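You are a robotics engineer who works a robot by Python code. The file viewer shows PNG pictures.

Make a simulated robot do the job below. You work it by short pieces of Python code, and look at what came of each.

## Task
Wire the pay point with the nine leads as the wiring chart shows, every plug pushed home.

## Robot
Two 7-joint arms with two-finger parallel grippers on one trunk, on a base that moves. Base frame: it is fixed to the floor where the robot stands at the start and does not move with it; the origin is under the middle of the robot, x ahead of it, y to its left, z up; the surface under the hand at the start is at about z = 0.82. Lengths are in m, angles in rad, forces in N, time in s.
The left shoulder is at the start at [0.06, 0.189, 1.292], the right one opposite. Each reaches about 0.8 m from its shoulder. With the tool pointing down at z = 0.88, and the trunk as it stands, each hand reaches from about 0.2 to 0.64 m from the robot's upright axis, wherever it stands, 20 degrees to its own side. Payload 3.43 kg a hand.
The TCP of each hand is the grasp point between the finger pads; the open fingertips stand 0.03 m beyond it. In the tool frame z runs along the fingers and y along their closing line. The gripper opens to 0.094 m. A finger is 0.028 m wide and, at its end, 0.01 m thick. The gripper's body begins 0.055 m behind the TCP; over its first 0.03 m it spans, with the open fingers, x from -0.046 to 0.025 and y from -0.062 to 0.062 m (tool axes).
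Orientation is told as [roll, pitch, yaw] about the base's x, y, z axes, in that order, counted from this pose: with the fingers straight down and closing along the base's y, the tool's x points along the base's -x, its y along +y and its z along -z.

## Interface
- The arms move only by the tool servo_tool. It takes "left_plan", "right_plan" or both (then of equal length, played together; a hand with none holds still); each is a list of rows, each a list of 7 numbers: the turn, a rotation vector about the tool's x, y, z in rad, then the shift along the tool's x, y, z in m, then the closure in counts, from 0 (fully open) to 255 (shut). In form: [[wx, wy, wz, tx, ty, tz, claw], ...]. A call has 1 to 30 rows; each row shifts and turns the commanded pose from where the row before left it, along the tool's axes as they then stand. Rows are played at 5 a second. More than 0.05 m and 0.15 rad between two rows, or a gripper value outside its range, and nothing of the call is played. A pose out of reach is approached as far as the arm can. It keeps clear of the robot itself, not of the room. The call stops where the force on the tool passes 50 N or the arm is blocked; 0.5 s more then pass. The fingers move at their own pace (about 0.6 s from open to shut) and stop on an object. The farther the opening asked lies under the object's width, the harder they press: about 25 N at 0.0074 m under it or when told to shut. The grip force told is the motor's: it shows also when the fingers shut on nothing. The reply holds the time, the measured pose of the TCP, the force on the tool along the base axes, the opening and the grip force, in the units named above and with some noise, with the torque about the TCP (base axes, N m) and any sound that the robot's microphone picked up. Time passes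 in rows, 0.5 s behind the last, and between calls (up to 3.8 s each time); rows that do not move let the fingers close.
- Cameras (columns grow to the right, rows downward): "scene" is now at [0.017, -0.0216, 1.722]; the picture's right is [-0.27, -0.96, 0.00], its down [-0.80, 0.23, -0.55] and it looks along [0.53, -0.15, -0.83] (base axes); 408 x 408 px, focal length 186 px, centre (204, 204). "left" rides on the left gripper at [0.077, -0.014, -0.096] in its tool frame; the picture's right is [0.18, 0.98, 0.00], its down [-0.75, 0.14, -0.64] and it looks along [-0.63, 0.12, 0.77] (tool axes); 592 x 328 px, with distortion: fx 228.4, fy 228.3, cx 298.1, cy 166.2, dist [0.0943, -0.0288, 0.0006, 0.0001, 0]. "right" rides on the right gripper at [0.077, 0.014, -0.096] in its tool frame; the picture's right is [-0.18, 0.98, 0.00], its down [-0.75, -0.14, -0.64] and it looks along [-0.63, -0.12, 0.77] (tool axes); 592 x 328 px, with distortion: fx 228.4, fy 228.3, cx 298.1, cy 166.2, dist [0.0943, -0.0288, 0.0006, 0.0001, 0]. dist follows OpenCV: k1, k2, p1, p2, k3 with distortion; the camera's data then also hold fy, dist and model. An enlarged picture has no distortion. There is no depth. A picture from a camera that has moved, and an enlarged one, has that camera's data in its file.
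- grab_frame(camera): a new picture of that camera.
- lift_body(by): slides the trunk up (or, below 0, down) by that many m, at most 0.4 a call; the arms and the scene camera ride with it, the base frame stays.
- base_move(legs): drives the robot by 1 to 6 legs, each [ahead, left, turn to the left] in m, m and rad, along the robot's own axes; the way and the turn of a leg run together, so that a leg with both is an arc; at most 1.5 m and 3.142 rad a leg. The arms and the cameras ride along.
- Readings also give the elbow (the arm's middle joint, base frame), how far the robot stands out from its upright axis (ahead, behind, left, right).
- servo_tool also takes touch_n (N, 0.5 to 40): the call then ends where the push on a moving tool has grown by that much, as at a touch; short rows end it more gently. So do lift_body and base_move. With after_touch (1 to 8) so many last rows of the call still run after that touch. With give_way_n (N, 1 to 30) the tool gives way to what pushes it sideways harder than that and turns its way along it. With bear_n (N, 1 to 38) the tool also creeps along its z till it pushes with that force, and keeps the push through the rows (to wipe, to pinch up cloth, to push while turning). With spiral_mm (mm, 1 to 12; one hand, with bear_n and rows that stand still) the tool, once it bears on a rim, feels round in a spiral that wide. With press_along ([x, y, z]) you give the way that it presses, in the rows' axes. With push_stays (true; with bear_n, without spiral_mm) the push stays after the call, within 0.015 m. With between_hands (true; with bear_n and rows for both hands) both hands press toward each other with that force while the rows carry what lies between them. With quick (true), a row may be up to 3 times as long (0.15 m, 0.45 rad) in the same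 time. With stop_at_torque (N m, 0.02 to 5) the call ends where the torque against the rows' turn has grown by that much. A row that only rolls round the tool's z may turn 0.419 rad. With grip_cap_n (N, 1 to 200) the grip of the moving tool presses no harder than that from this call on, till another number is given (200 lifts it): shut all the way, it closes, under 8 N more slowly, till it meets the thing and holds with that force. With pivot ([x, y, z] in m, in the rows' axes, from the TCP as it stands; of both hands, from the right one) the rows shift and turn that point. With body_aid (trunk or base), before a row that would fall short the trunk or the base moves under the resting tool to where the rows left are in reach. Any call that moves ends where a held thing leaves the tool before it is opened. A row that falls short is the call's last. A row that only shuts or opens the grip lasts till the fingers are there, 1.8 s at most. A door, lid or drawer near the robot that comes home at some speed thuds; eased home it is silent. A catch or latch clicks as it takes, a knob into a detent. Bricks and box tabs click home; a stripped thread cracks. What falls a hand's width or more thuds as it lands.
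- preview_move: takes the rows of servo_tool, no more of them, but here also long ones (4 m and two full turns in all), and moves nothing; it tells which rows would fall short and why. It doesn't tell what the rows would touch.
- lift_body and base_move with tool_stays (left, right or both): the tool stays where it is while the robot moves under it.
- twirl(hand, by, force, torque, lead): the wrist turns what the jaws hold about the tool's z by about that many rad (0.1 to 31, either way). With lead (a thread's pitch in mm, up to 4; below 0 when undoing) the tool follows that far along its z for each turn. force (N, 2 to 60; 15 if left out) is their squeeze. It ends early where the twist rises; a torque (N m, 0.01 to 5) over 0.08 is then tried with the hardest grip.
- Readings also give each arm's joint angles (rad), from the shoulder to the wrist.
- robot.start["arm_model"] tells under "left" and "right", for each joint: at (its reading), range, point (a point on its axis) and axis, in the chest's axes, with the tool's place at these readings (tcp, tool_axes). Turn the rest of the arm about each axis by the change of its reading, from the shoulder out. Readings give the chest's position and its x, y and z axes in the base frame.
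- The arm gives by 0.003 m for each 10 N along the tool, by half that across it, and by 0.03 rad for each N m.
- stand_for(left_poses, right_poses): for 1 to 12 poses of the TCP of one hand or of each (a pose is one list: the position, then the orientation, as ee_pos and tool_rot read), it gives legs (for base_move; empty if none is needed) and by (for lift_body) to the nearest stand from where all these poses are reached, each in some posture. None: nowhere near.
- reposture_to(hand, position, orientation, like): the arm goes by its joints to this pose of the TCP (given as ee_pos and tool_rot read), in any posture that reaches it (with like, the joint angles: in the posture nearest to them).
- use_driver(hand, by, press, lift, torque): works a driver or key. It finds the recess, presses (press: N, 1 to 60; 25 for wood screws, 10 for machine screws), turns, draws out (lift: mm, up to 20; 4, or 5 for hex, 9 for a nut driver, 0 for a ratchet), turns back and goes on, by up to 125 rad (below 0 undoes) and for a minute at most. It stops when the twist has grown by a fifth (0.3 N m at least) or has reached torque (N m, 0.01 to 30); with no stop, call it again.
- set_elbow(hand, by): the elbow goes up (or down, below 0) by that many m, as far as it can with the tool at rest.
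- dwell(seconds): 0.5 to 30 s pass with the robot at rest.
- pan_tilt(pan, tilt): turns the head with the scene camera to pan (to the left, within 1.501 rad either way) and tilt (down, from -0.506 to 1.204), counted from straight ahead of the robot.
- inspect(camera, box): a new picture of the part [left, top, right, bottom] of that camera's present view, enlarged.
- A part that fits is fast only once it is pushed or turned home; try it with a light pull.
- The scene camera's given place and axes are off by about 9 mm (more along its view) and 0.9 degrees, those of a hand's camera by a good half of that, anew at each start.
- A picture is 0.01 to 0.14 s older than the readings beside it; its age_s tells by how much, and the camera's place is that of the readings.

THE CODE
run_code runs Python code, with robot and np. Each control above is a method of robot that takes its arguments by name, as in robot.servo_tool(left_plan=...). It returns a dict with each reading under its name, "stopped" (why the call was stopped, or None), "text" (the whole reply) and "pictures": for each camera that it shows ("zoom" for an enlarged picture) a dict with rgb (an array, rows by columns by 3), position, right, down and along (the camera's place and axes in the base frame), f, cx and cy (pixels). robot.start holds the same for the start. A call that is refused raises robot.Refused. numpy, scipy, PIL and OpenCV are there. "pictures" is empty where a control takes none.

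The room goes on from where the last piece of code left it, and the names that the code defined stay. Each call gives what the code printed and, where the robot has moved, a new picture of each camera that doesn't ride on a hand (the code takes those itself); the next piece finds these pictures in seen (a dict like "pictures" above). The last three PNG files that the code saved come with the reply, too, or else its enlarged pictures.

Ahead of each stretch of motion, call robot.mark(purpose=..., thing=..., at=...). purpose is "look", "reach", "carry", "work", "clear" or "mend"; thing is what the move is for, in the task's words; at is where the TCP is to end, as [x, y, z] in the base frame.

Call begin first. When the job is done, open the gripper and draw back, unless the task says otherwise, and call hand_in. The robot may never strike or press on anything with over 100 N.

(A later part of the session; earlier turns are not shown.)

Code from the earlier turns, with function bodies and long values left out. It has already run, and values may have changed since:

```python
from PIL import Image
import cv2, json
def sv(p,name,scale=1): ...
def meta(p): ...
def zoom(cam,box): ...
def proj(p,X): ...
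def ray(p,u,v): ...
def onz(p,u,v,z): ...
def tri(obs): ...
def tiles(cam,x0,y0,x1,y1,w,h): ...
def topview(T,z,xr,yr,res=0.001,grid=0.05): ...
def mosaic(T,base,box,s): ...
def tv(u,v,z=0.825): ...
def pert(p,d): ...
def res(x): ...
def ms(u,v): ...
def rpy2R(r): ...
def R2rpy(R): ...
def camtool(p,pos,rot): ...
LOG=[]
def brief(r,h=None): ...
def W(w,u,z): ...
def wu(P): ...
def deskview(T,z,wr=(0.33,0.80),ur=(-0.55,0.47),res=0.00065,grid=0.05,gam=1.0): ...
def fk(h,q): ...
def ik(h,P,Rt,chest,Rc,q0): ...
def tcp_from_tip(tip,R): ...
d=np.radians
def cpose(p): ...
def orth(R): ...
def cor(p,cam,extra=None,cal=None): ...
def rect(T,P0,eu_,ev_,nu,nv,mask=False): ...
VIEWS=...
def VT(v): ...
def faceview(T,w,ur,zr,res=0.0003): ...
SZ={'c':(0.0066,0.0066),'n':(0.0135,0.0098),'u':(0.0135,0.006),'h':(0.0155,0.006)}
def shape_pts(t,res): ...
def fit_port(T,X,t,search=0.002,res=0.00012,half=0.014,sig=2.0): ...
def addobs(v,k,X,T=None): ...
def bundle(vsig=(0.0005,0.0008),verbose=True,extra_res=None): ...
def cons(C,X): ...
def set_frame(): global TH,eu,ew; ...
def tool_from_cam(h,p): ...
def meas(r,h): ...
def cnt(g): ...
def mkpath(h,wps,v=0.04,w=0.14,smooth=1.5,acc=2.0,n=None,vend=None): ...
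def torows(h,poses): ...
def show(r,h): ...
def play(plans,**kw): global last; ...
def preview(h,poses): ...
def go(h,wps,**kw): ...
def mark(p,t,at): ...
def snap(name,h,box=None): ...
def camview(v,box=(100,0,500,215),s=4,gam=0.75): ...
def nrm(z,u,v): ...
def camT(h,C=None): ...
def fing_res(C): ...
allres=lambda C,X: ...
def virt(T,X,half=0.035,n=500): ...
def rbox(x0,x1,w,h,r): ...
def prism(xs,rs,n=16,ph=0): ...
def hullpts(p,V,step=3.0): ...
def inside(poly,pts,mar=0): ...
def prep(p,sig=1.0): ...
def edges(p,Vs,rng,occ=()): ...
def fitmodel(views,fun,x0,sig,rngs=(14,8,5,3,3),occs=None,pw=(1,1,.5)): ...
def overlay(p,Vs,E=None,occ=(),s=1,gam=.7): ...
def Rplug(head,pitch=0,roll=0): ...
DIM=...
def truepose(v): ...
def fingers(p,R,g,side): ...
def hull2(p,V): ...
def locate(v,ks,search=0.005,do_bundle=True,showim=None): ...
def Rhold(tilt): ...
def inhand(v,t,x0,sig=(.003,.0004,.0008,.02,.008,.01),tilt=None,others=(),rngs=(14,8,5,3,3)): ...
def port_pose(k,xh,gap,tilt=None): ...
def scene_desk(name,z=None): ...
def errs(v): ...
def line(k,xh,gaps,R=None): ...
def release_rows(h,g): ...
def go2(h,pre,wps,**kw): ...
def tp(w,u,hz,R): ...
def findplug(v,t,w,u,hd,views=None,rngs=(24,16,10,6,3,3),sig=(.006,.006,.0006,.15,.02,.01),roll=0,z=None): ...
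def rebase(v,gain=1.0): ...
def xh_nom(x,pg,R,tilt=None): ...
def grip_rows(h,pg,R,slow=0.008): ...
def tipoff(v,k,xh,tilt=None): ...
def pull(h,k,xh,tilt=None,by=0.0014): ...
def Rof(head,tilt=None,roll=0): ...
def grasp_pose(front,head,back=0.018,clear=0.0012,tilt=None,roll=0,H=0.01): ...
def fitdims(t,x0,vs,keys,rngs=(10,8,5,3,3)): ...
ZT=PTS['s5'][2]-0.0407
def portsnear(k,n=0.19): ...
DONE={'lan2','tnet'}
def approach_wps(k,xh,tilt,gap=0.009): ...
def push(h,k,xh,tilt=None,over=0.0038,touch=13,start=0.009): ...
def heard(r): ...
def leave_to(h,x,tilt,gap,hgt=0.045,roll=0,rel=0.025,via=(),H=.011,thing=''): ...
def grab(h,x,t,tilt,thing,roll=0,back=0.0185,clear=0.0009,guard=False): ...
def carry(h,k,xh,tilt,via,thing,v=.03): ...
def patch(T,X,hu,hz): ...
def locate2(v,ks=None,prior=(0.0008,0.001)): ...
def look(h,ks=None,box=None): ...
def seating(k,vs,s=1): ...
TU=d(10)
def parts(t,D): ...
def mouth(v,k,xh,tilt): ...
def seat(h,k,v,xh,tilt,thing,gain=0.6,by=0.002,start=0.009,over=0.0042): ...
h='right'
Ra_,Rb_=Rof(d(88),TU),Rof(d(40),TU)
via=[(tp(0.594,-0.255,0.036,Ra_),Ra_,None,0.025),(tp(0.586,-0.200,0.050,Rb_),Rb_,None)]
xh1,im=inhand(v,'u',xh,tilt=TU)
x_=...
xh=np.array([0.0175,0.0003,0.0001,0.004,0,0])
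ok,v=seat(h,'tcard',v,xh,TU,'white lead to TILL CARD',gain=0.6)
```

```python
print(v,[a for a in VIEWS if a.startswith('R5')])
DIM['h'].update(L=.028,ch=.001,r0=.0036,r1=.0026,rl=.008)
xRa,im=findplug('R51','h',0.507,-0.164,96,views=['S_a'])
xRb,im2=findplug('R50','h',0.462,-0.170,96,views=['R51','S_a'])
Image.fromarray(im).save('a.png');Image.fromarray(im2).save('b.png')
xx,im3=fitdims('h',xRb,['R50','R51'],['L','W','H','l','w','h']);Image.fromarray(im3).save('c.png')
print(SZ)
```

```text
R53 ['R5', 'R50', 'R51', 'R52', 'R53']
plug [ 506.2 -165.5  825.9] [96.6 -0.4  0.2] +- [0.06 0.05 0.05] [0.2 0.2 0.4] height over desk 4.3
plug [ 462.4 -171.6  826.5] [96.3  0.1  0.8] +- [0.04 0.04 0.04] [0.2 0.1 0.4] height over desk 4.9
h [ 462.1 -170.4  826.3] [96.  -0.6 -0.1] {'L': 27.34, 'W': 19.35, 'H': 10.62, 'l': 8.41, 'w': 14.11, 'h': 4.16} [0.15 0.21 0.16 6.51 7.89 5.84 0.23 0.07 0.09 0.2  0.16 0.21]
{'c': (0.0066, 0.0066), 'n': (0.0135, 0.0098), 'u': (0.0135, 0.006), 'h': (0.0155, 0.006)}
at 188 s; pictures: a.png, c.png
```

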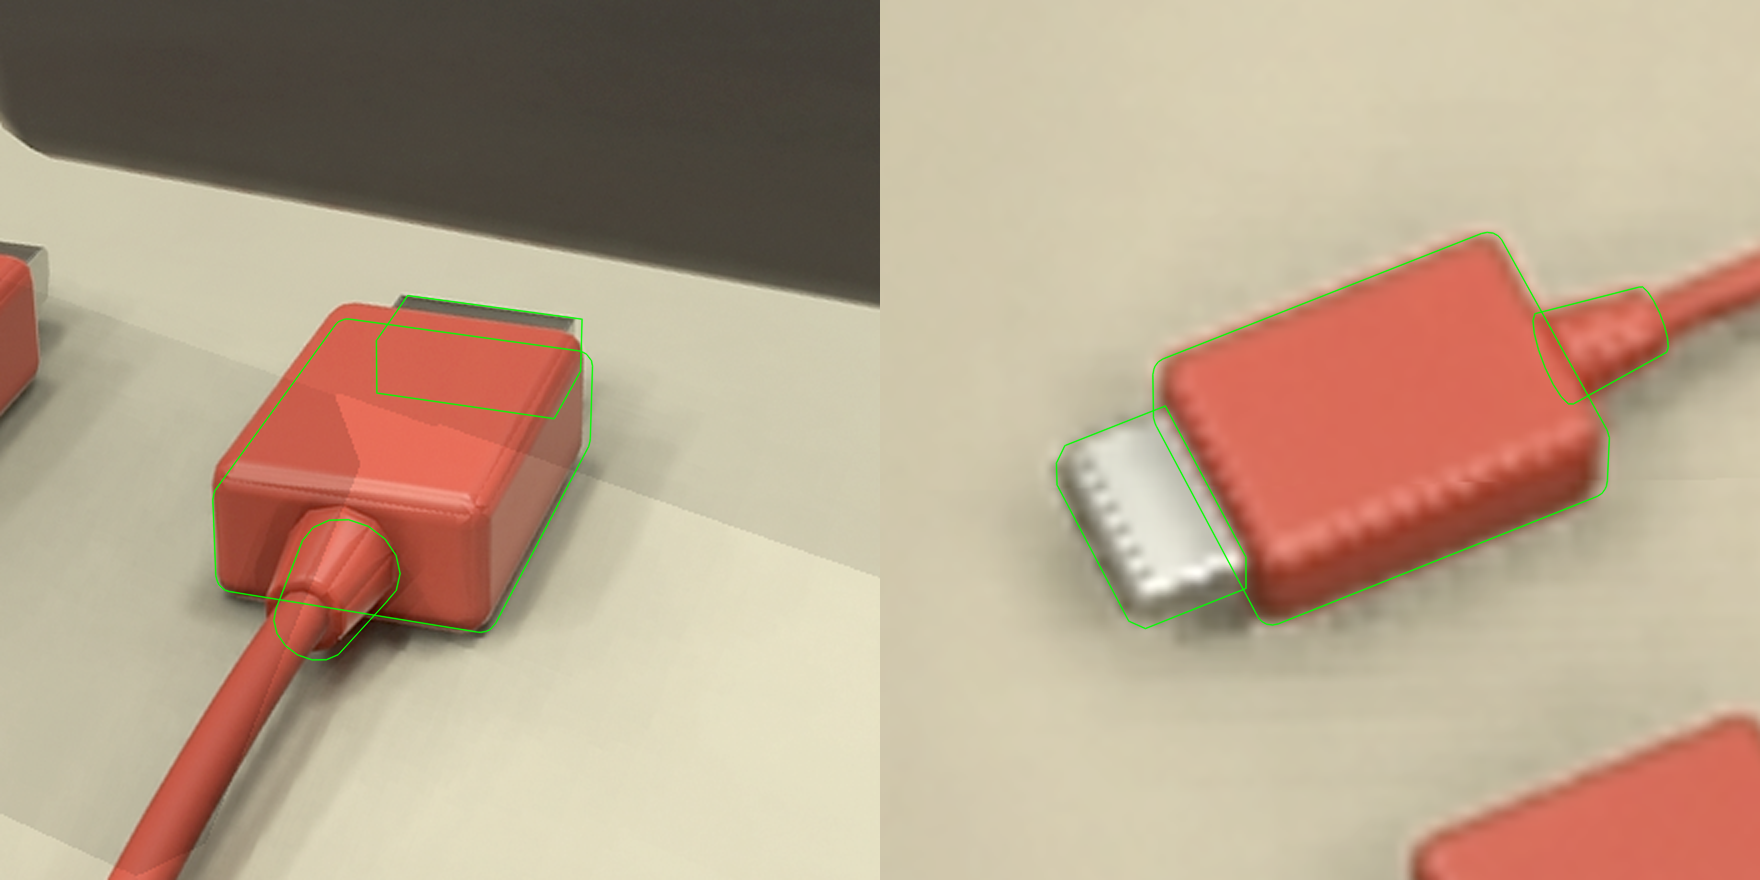

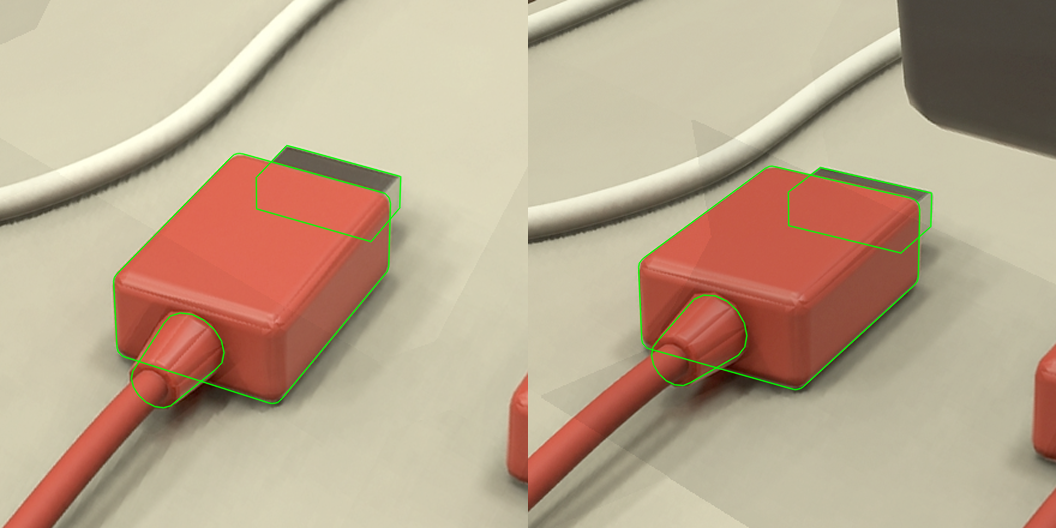

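```python
DIM['h'].update(L=.028,W=.0195,H=.0105,l=.0086,w=.014,h=.0045)
xRa,im=findplug('R51','h',0.506,-0.165,96.3,views=['S_a'])
Rm=Rof(d(50),TU)
r=leave_to(h,xRa,TU,0.031,rel=0.025,via=[(tp(0.560,-0.172,0.075,Rm),Rm,None)],H=.0105,thing='red lead, plug for TILL SCREEN')
v=look(h)
x,im=findplug(v,'h',xRa[0],xRa[1],np.degrees(xRa[3]))
xx,im3=fitdims('h',x,[v,'R51'],['L','W','H','l','w','h'])
Image.fromarray(im).save('b.png');Image.fromarray(camview(v)).save('a.png');Image.fromarray(im3).save('c.png')
```

```text
plug [ 505.7 -165.1  826.1] [96.6  0.8 -0. ] +- [0.05 0.05 0.05] [0.2 0.2 0.3] height over desk 4.5
rows 18
t=191.8 right stop=None tip(wuz)=[ 508.6 -189.4  870.2] err=[0.1 1.5 0.9] roterr=[-4.  7. -3.] F(wuz)=[ 1.   0.2 -0.5] M=[-0.01  0.03  0.  ] gap=0.0297 grip=0.0 q=[ 0.04  0.53  0.59  1.56  0.34  0.52 -2.06]
   >> right joints allow a turn about the tool's z of: [5.061, -0.873]
landmarks tprint tprint tcard tcard tscr tscr TPRINT TSCR rms 0.11 max 0.32 mm extra [-1.16  0.68 -0.3   0.31 -0.68 -0.16]
true-cmd [1.2  0.63 0.98] [-6.2  3.7 -2.6]
plug [ 505.8 -165.6  826.1] [96.2  1.4  0.1] +- [0.04 0.28 0.37] [0.2 0.4 0.4] height over desk 4.4
h [ 505.8 -166.   825.8] [96.3 -0.4 -0.1] {'L': 26.72, 'W': 19.56, 'H': 11.56, 'l': 8.64, 'w': 13.9, 'h': 5.48} [0.03 0.08 0.11 1.84 6.41 4.67 0.11 0.05 0.13 0.14 0.11 0.34]
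at 192 s; pictures: scene, b.png, a.png, c.png
```

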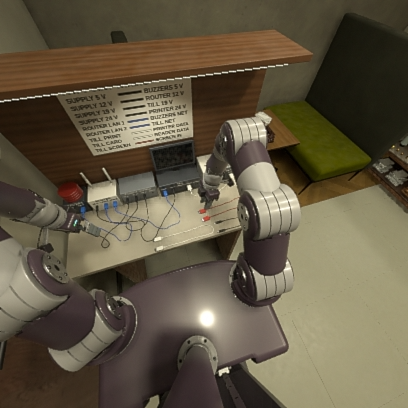

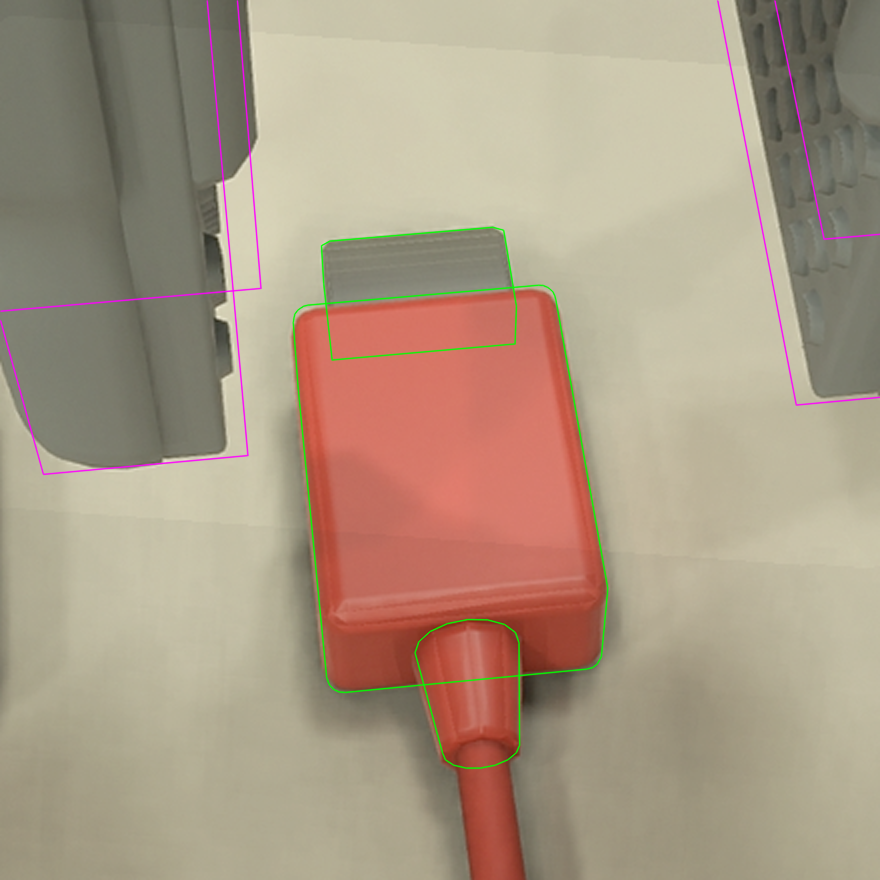

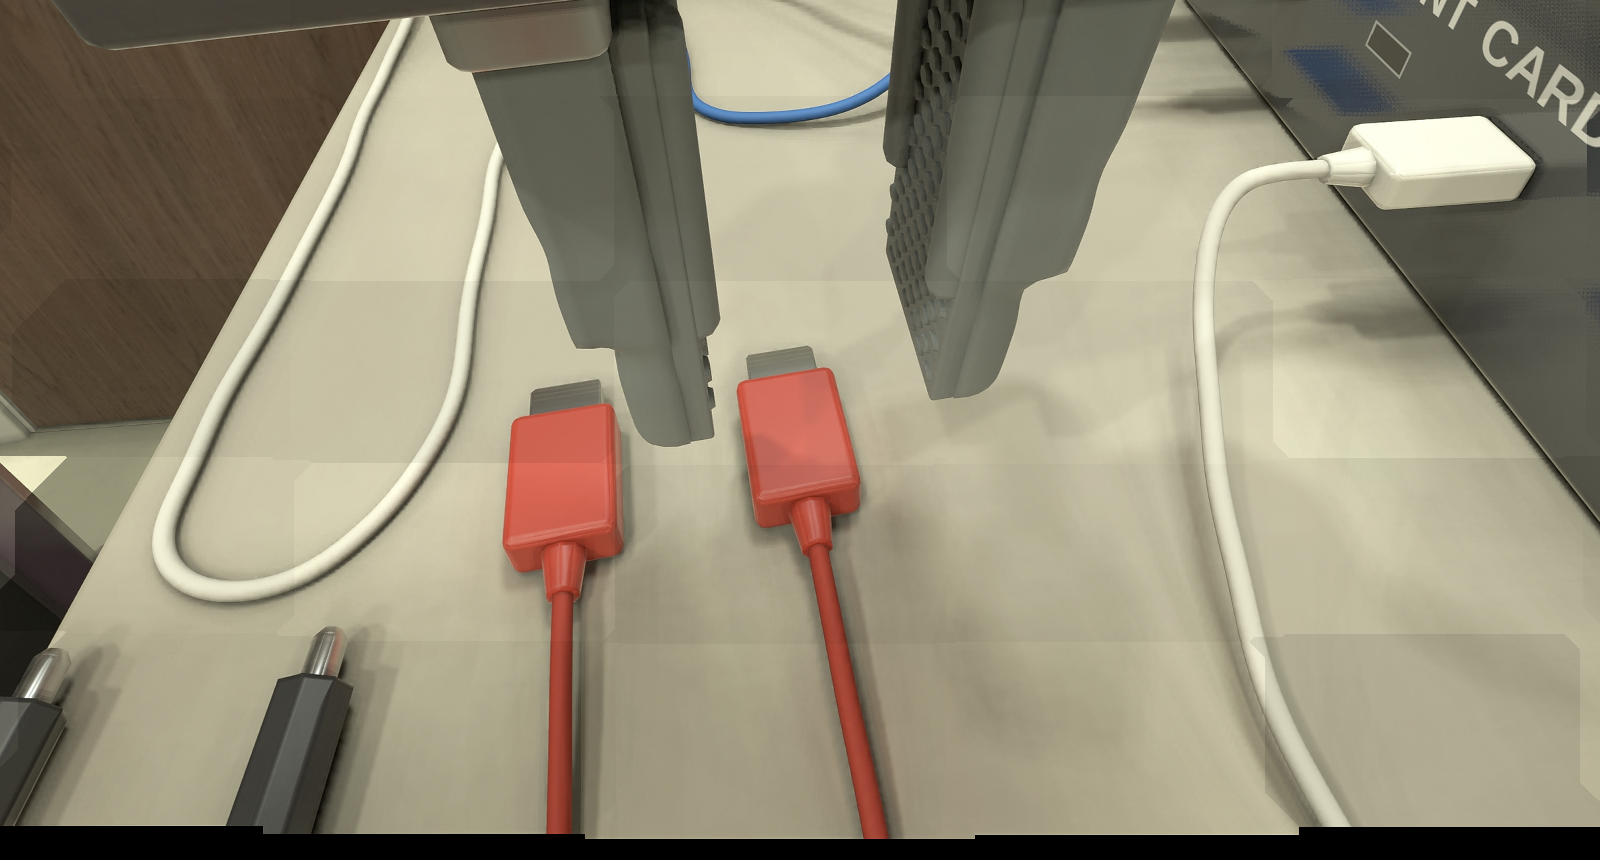

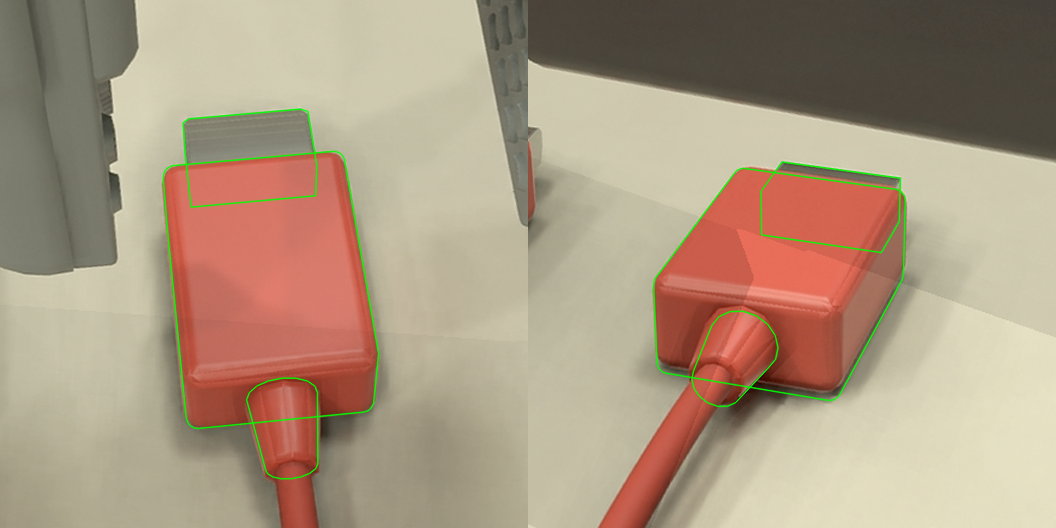

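```python
xx,_=fitdims('h',xRb,['R50','R51',v],['L','W','H','l','w','h'])
DIM['h'].update(L=.0277,W=.0195,H=.0105,l=.0087)
x,im=findplug(v,'h',x[0],x[1],np.degrees(x[3]))
rebase(v,0.5)
pg,Rg,xh=grab(h,x,'h',TU,'red lead, plug for TILL SCREEN')
vg=look(h);xh1,im=inhand(vg,'h',xh,tilt=TU);print(xh*1000)
Ra_,Rb_=Rof(d(90),TU),Rof(d(40),TU)
via=[(tp(0.512,-0.186,0.028,Ra_),Ra_,None,0.025),(tp(0.560,-0.196,0.060,Rb_),Rb_,None)]
r=carry(h,'tscr',xh,TU,via,'red lead to TILL SCREEN')
v=look(h)
xh1,im=inhand(v,'h',xh,tilt=TU);e=tipoff(v,'tscr',xh1,TU)
Image.fromarray(im).save('b.png');Image.fromarray(camview(v)).save('a.png');Image.fromarray(scene_desk('S_c')).save('c.png')
```

```text
h [ 462.3 -170.9  826.1] [95.8 -1.1 -0.3] {'L': 26.92, 'W': 19.48, 'H': 11.35, 'l': 8.58, 'w': 14.11, 'h': 4.62} [0.05 0.07 0.08 2.78 4.83 4.59 0.1  0.05 0.09 0.15 0.12 0.24]
plug [ 505.8 -165.8  826.1] [96.3  0.7  0.2] +- [0.04 0.28 0.35] [0.2 0.4 0.4] height over desk 4.4
true-cmd [1.2  0.63 0.98] [-6.2  3.7 -2.6]
t=193.9 right stop=None tip(wuz)=[ 508.  -184.6  825.5] err=[ 0.1 -0.4  0.5] roterr=[ 1. -3.  4.] F(wuz)=[-0.9 -0.4  0.4] M=[-0.01  0.01  0.02] gap=0.0190 grip=24.6 q=[ 0.03  0.62  0.65  1.5   0.42  0.44 -2.14]
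   >> right joints allow a turn about the tool's z of: [5.236, -0.873]
no landmarks
true-cmd [ 0.24 -0.73 -0.87] [ 0.1 -2.2  0.7]
inhand [19.03 -0.02  0.32  9.11 -2.16  0.59] +- [0.39 0.1  0.37 6.78 3.1  6.83] front [ 506.  -166.   824.4]
[18.5         0.          1.10735271  0.          0.          0.        ]
t=197.6 right stop=None tip(wuz)=[ 612.5 -191.1  861.1] err=[-0.4 -0.  -0.1] roterr=[-3. -5.  6.] F(wuz)=[-0.3 -0.5  0.6] M=[-0.03  0.02  0.01] gap=0.0190 grip=24.6 q=[-0.05  0.78  0.35  1.45 -0.01  0.39  0.03]
   >> right joints allow a turn about the tool's z of: [2.967, -2.967]
landmarks t19 t19 tprint tprint tcard tscr p24 pdata pdata rdata rdata TPRINT P24 PDATA SCR rms 0.13 max 0.59 mm extra [-1.31  1.94 -1.43 -0.54  0.09 -0.56]
true-cmd [ 0.47 -0.1   0.87] [-1.6 -4.7  3.6]
inhand [ 18.76   0.22   1.82 -36.91   5.4   -1.81] +- [0.5  0.15 0.5  9.38 3.5  7.53] front [ 632.1 -190.9  863.9]
plug tip - port (mm) [-8.15  0.25  2.06] angles [-0.19 -2.38  0.52]
at 198 s; pictures: scene, b.png, a.png, c.png
```

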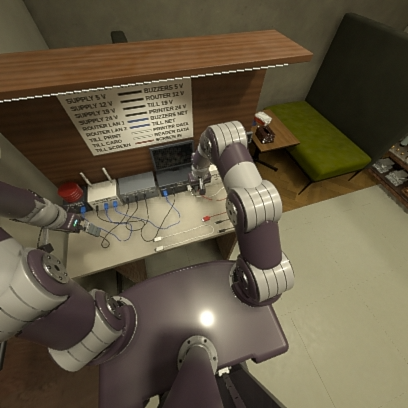

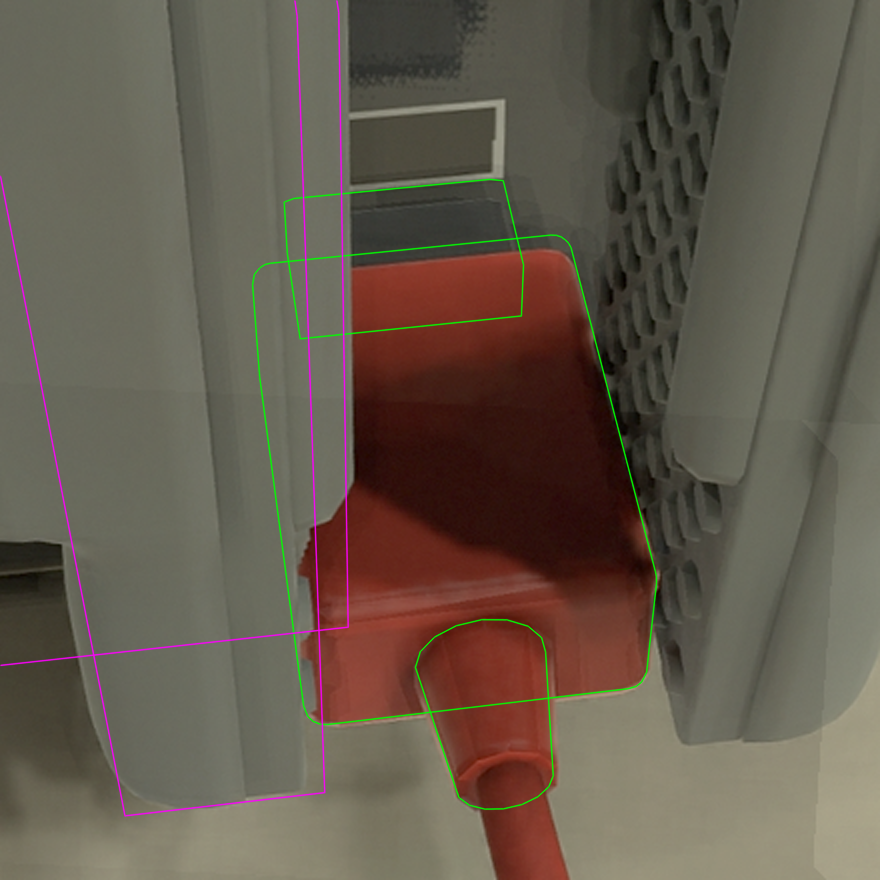

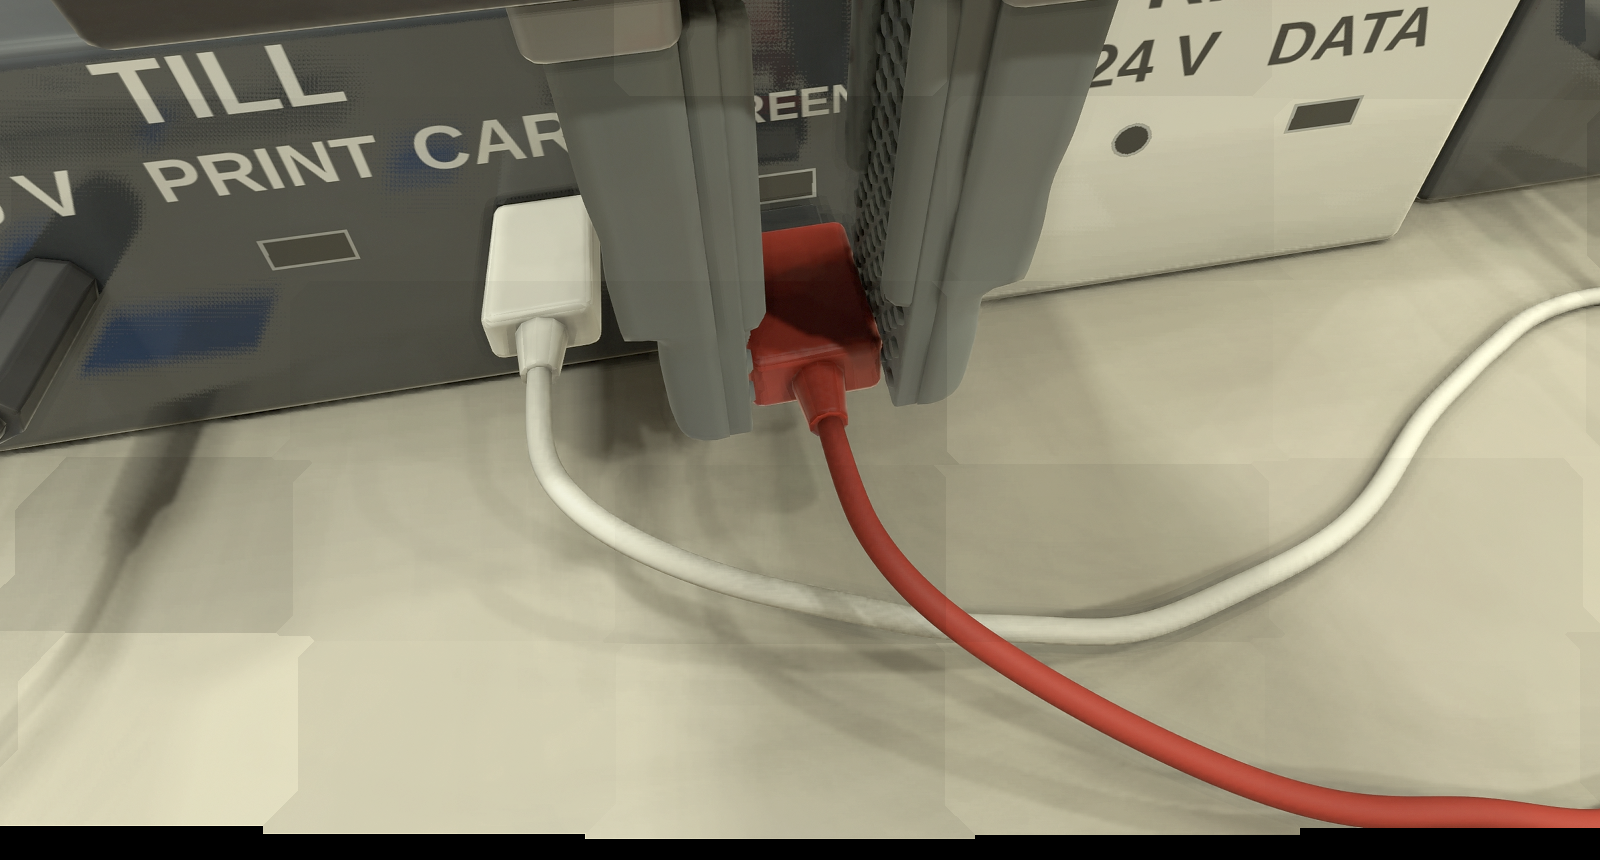

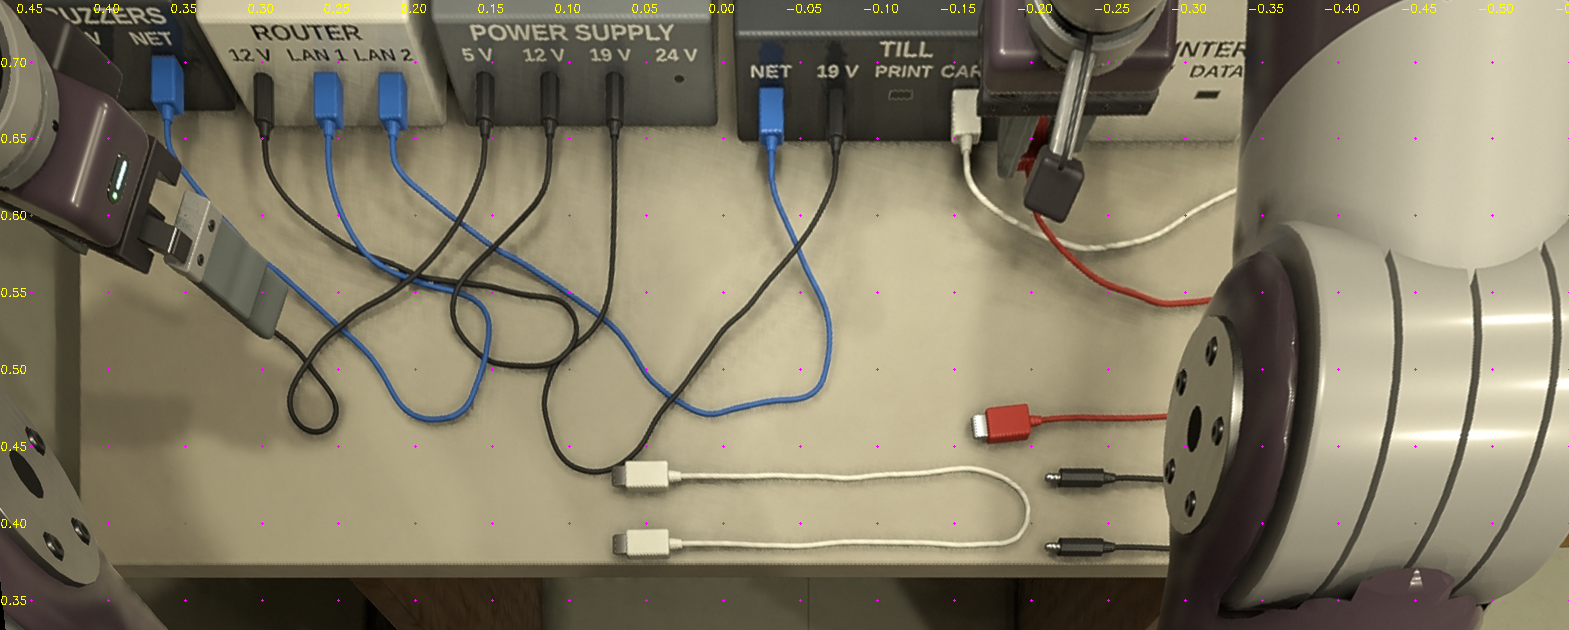

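```python
xg1,img=inhand(vg,'h',xh,tilt=TU)
xh2,im=inhand(v,'h',xg1,tilt=TU,rngs=(5,4,3,3),sig=(.001,.0004,.0005,.012,.008,.01));e=tipoff(v,'tscr',xh2,TU)
Image.fromarray(np.hstack([img,im])).save('b.png');Image.fromarray(mouth(v,'tscr',xh2,TU)).save('a.png')
```

```text
inhand [19.03 -0.02  0.32  9.11 -2.16  0.59] +- [0.39 0.1  0.37 6.78 3.1  6.83] front [ 506.  -166.   824.4]
inhand [19.27 -0.03  0.14 10.42  1.05  0.17] +- [0.32 0.1  0.29 6.28 3.75 7.23] front [ 632.6 -191.2  862.3]
plug tip - port (mm) [-7.62 -0.04 -0.03] angles [-0.08  0.33  0.27]
at 198 s; pictures: b.png, a.png
```

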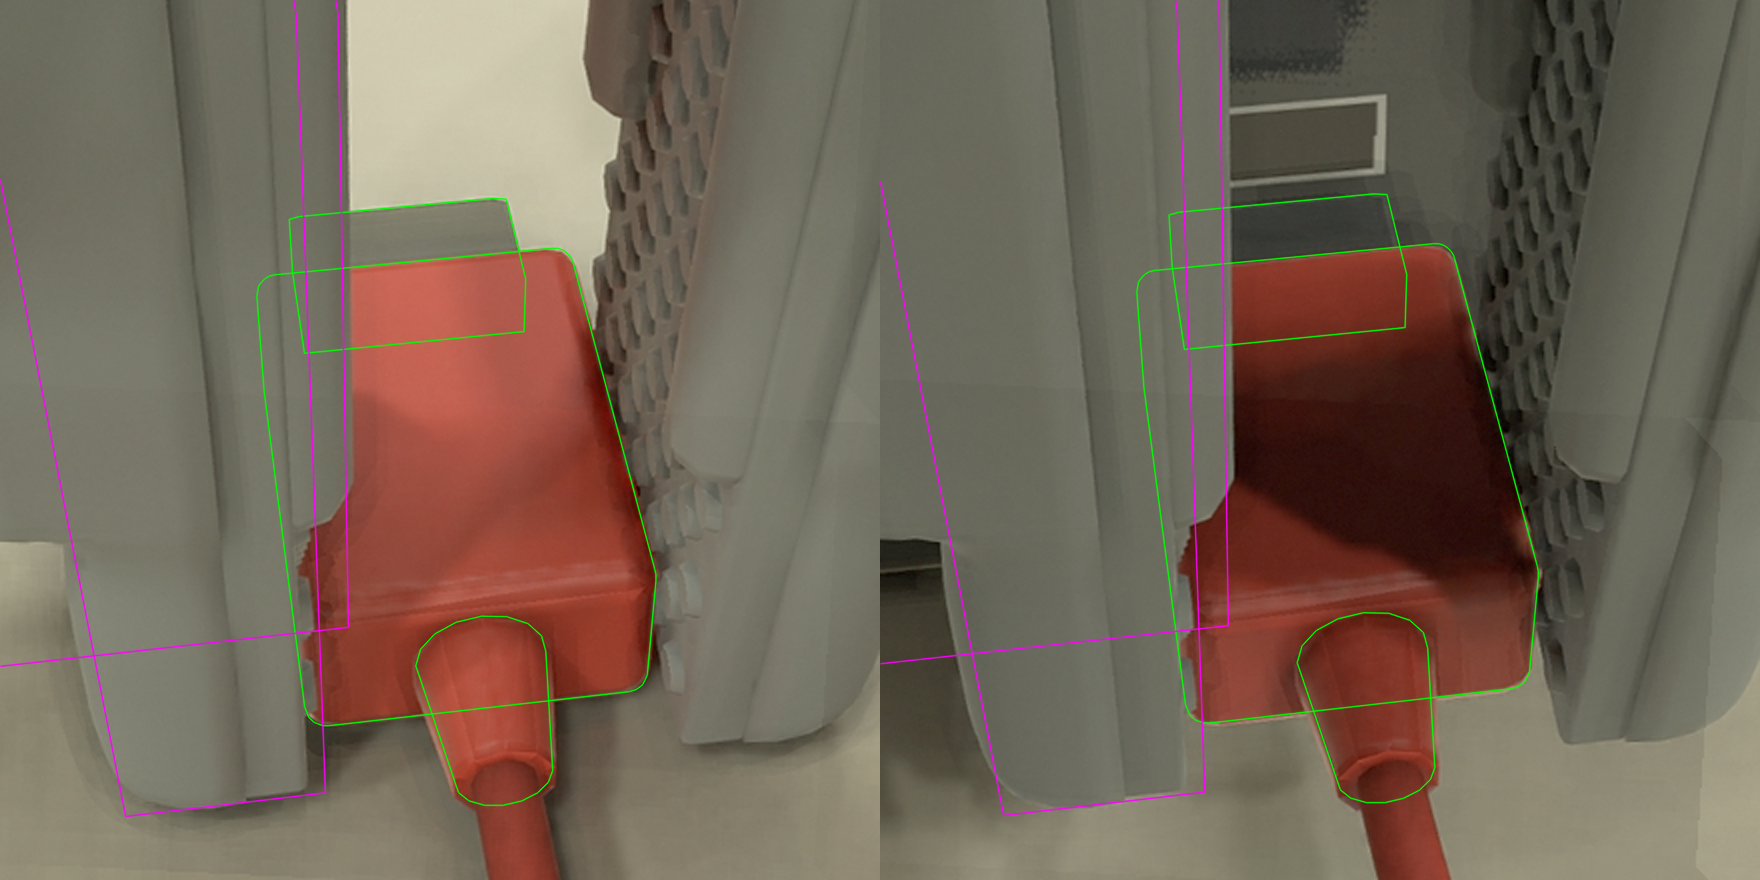

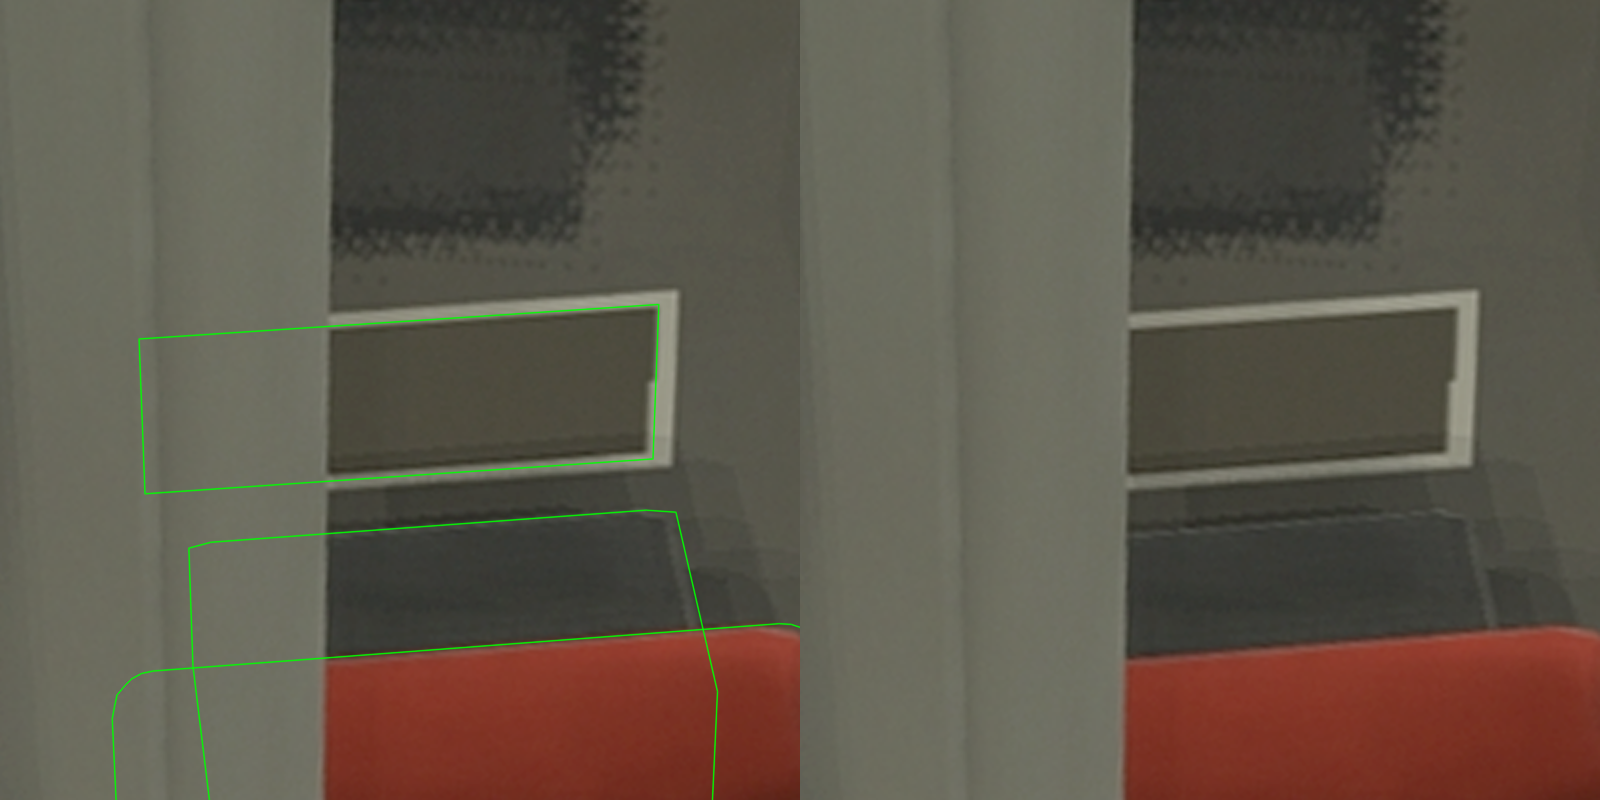

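```python
ims=[]
for a,P in(('R54',W(0.5053,-0.161,ZT+.0045)),('R50',W(0.462,-0.166,ZT+.0045)),('R51',W(0.5053,-0.161,ZT+.0045)),('R54',W(0.462,-0.166,ZT+.0045))):
    q=virt(VT(a),P,.011,400);ims.append(overlay(q,[],s=1))
Image.fromarray(np.hstack(ims)).save('a.png')
g=robot.grab_frame(camera='left')['pictures']['left']
Pq=W(0.462,-0.166,ZT+.0045)-g['position'];uu=g['cx']+g['f']*Pq@g['right']/(Pq@g['along']);vv=g['cy']+g['f']*Pq@g['down']/(Pq@g['along']);print(uu,vv)
try:
    z=robot.inspect(camera='left',box=[0,80,60,140])['pictures']['zoom'];Image.fromarray(cv2.resize(np.ascontiguousarray(np.rot90(z['rgb'],2)),None,fx=2.5,fy=2.5,interpolation=cv2.INTER_CUBIC)).save('b.png')
except Exception as e: print(e)
```

```text
24.74434106858149 109.20063159850707
at 198 s; pictures: a.png, b.png
```

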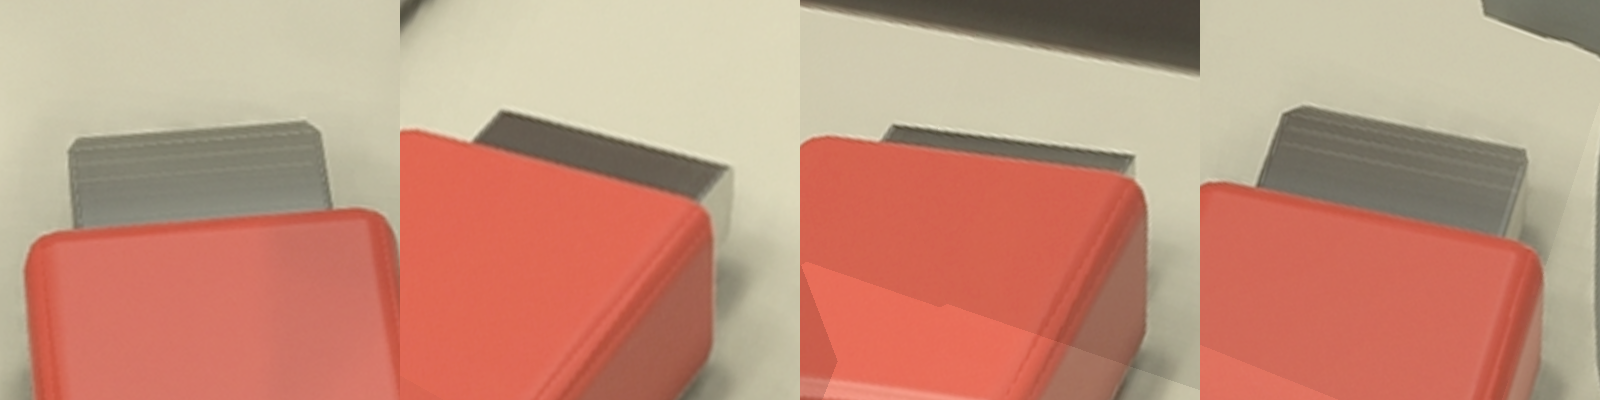

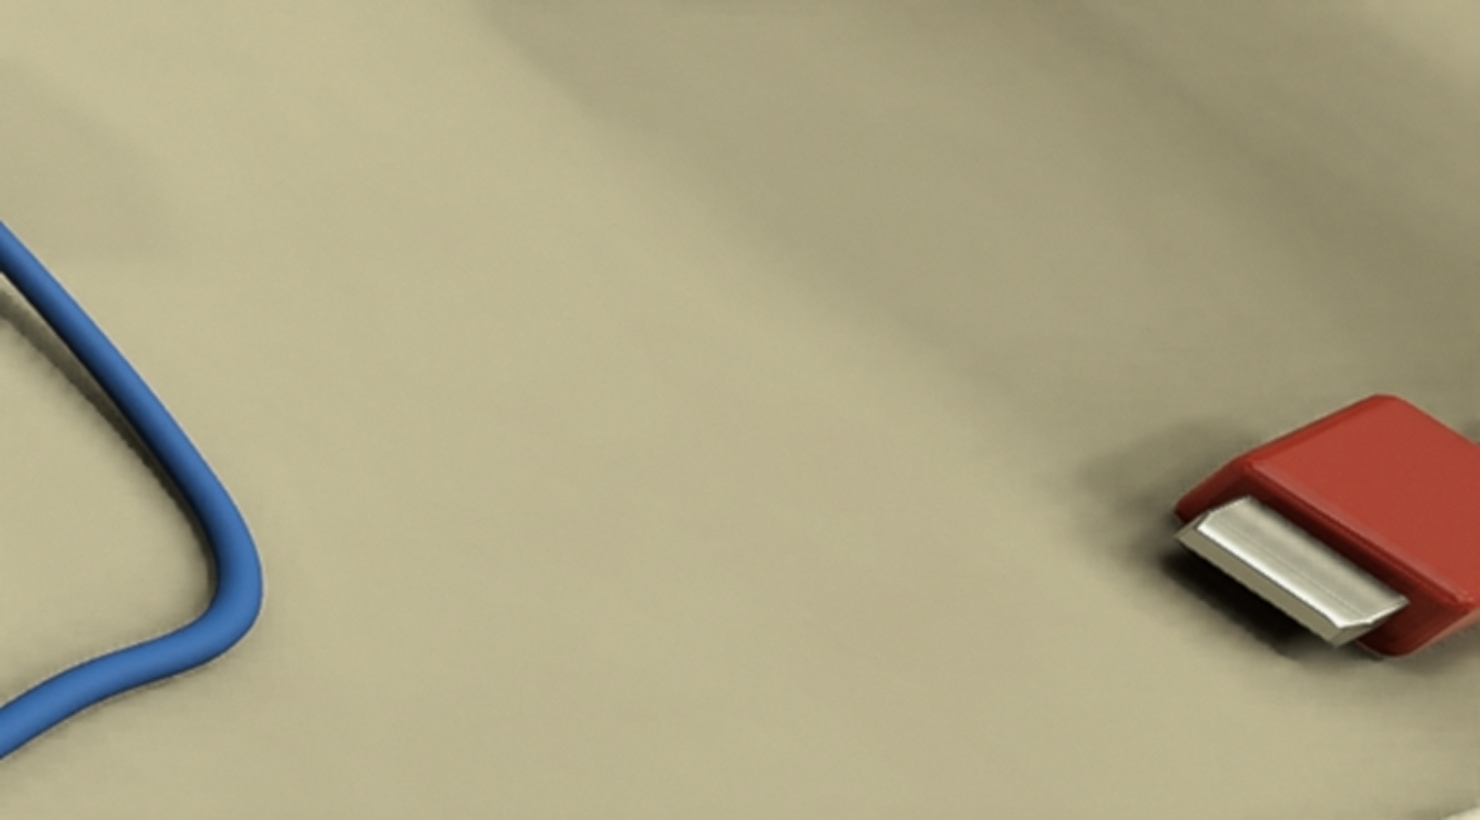

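```python
xh=np.array([0.0191,0.0,0.0002,0.005,0,0])
ok,v=seat(h,'tscr',v,xh,TU,'red lead to TILL SCREEN',gain=0.6,by=0.0025,start=0.0085)
print(ok,DONE)
```

```text
true-cmd [ 0.47 -0.1   0.87] [-1.6 -4.7  3.6]
t=200.3 right stop=None tip(wuz)=[ 630.6 -190.3  860.5] err=[-2.7  0.7 -1.4] roterr=[ 4.  7. -5.] F(wuz)=[-9.6 -1.7  2.7] M=[-0.08  0.16 -0.05] gap=0.0190 grip=25.2 q=[-0.05  0.84  0.31  1.36 -0.01  0.46  0.03]
   >> right joints allow a turn about the tool's z of: [2.967, -2.967] | heard: snap
landmarks t19 t19 tprint tprint tcard p24 p24 pdata pdata rdata rdata TPRINT P24 PDATA rms 0.07 max 0.23 mm extra [-1.31  1.23 -0.58 -0.28  0.39 -0.11]
true-cmd [-3.14  0.22 -0.11] [ 1.3  7.4 -5.9]
plug tip - port (mm) [ 9.09  0.06 -0.35] angles [ 0.07  0.43 -0.34]
t=201.2 right stop=None tip(wuz)=[ 630.5 -190.4  860.4] err=[ 3.1  0.6 -1.6] roterr=[ 3. -1. -3.] F(wuz)=[ 3.7 -0.5 -3.2] M=[-0.05  0.01 -0.01] gap=0.0190 grip=25.0 q=[-0.05  0.82  0.33  1.38 -0.    0.43  0.03]
   >> right joints allow a turn about the tool's z of: [2.967, -2.967]
mean force None
True {'lan2', 'b5', 's5', 's12', 'tcard', 'lan1', 'bnet', 'tnet', 's19', 'rdata', 't19', 'r12', 'tscr'}
at 201 s; pictures: scene, a.png
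```

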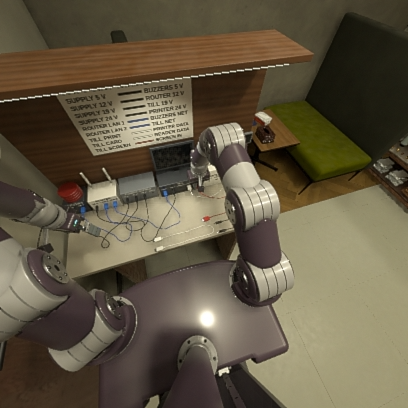

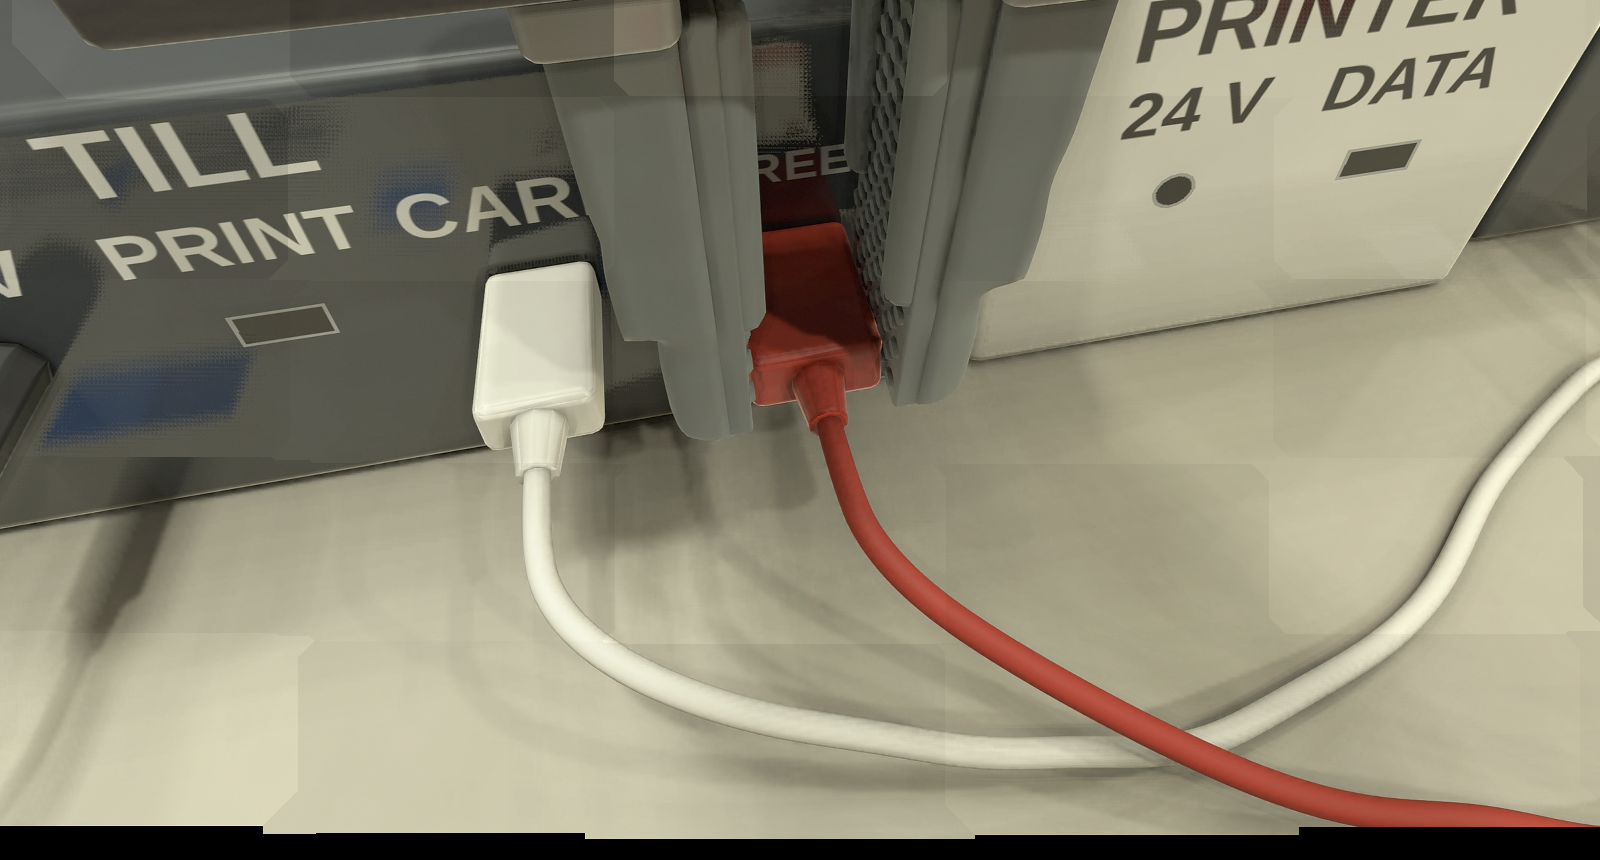

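```python
xRb=np.array([0.4623,-0.1709,0.8261,d(95.8),0,0])
Rm=Rof(d(48),TU)
r=leave_to(h,xRb,TU,0.028,rel=0.028,via=[(tp(0.540,-0.193,0.078,Rm),Rm,None)],H=.0105,thing='red lead, plug for SCREEN IN')
v=look(h)
x,im=findplug(v,'h',xRb[0],xRb[1],np.degrees(xRb[3]))
Image.fromarray(im).save('b.png');Image.fromarray(camview(v)).save('a.png');Image.fromarray(scene_desk('S_d')).save('c.png')
```

```text
rows 18
t=205.8 right stop=None tip(wuz)=[ 464.3 -196.1  869.7] err=[-0.6  0.3  0.3] roterr=[ 6. -1. -5.] F(wuz)=[-1.3 -1.1 -0.3] M=[-0.01  0.03 -0.03] gap=0.0282 grip=0.0 q=[ 0.08  0.39  0.71  1.69  0.44  0.43 -2.18]
   >> right joints allow a turn about the tool's z of: [5.236, -0.873]
landmarks tprint tprint tcard tcard TPRINT rms 0.13 max 0.36 mm extra [-0.88 -0.27 -0.25  0.6  -0.39  0.02]
true-cmd [0.36 0.32 0.56] [ 4.7  0.4 -5. ]
plug [ 462.  -170.1  825.7] [96.1  0.5 -0.1] +- [0.05 0.28 0.34] [0.2 0.4 0.4] height over desk 4.1
at 206 s; pictures: scene, b.png, a.png, c.png
```

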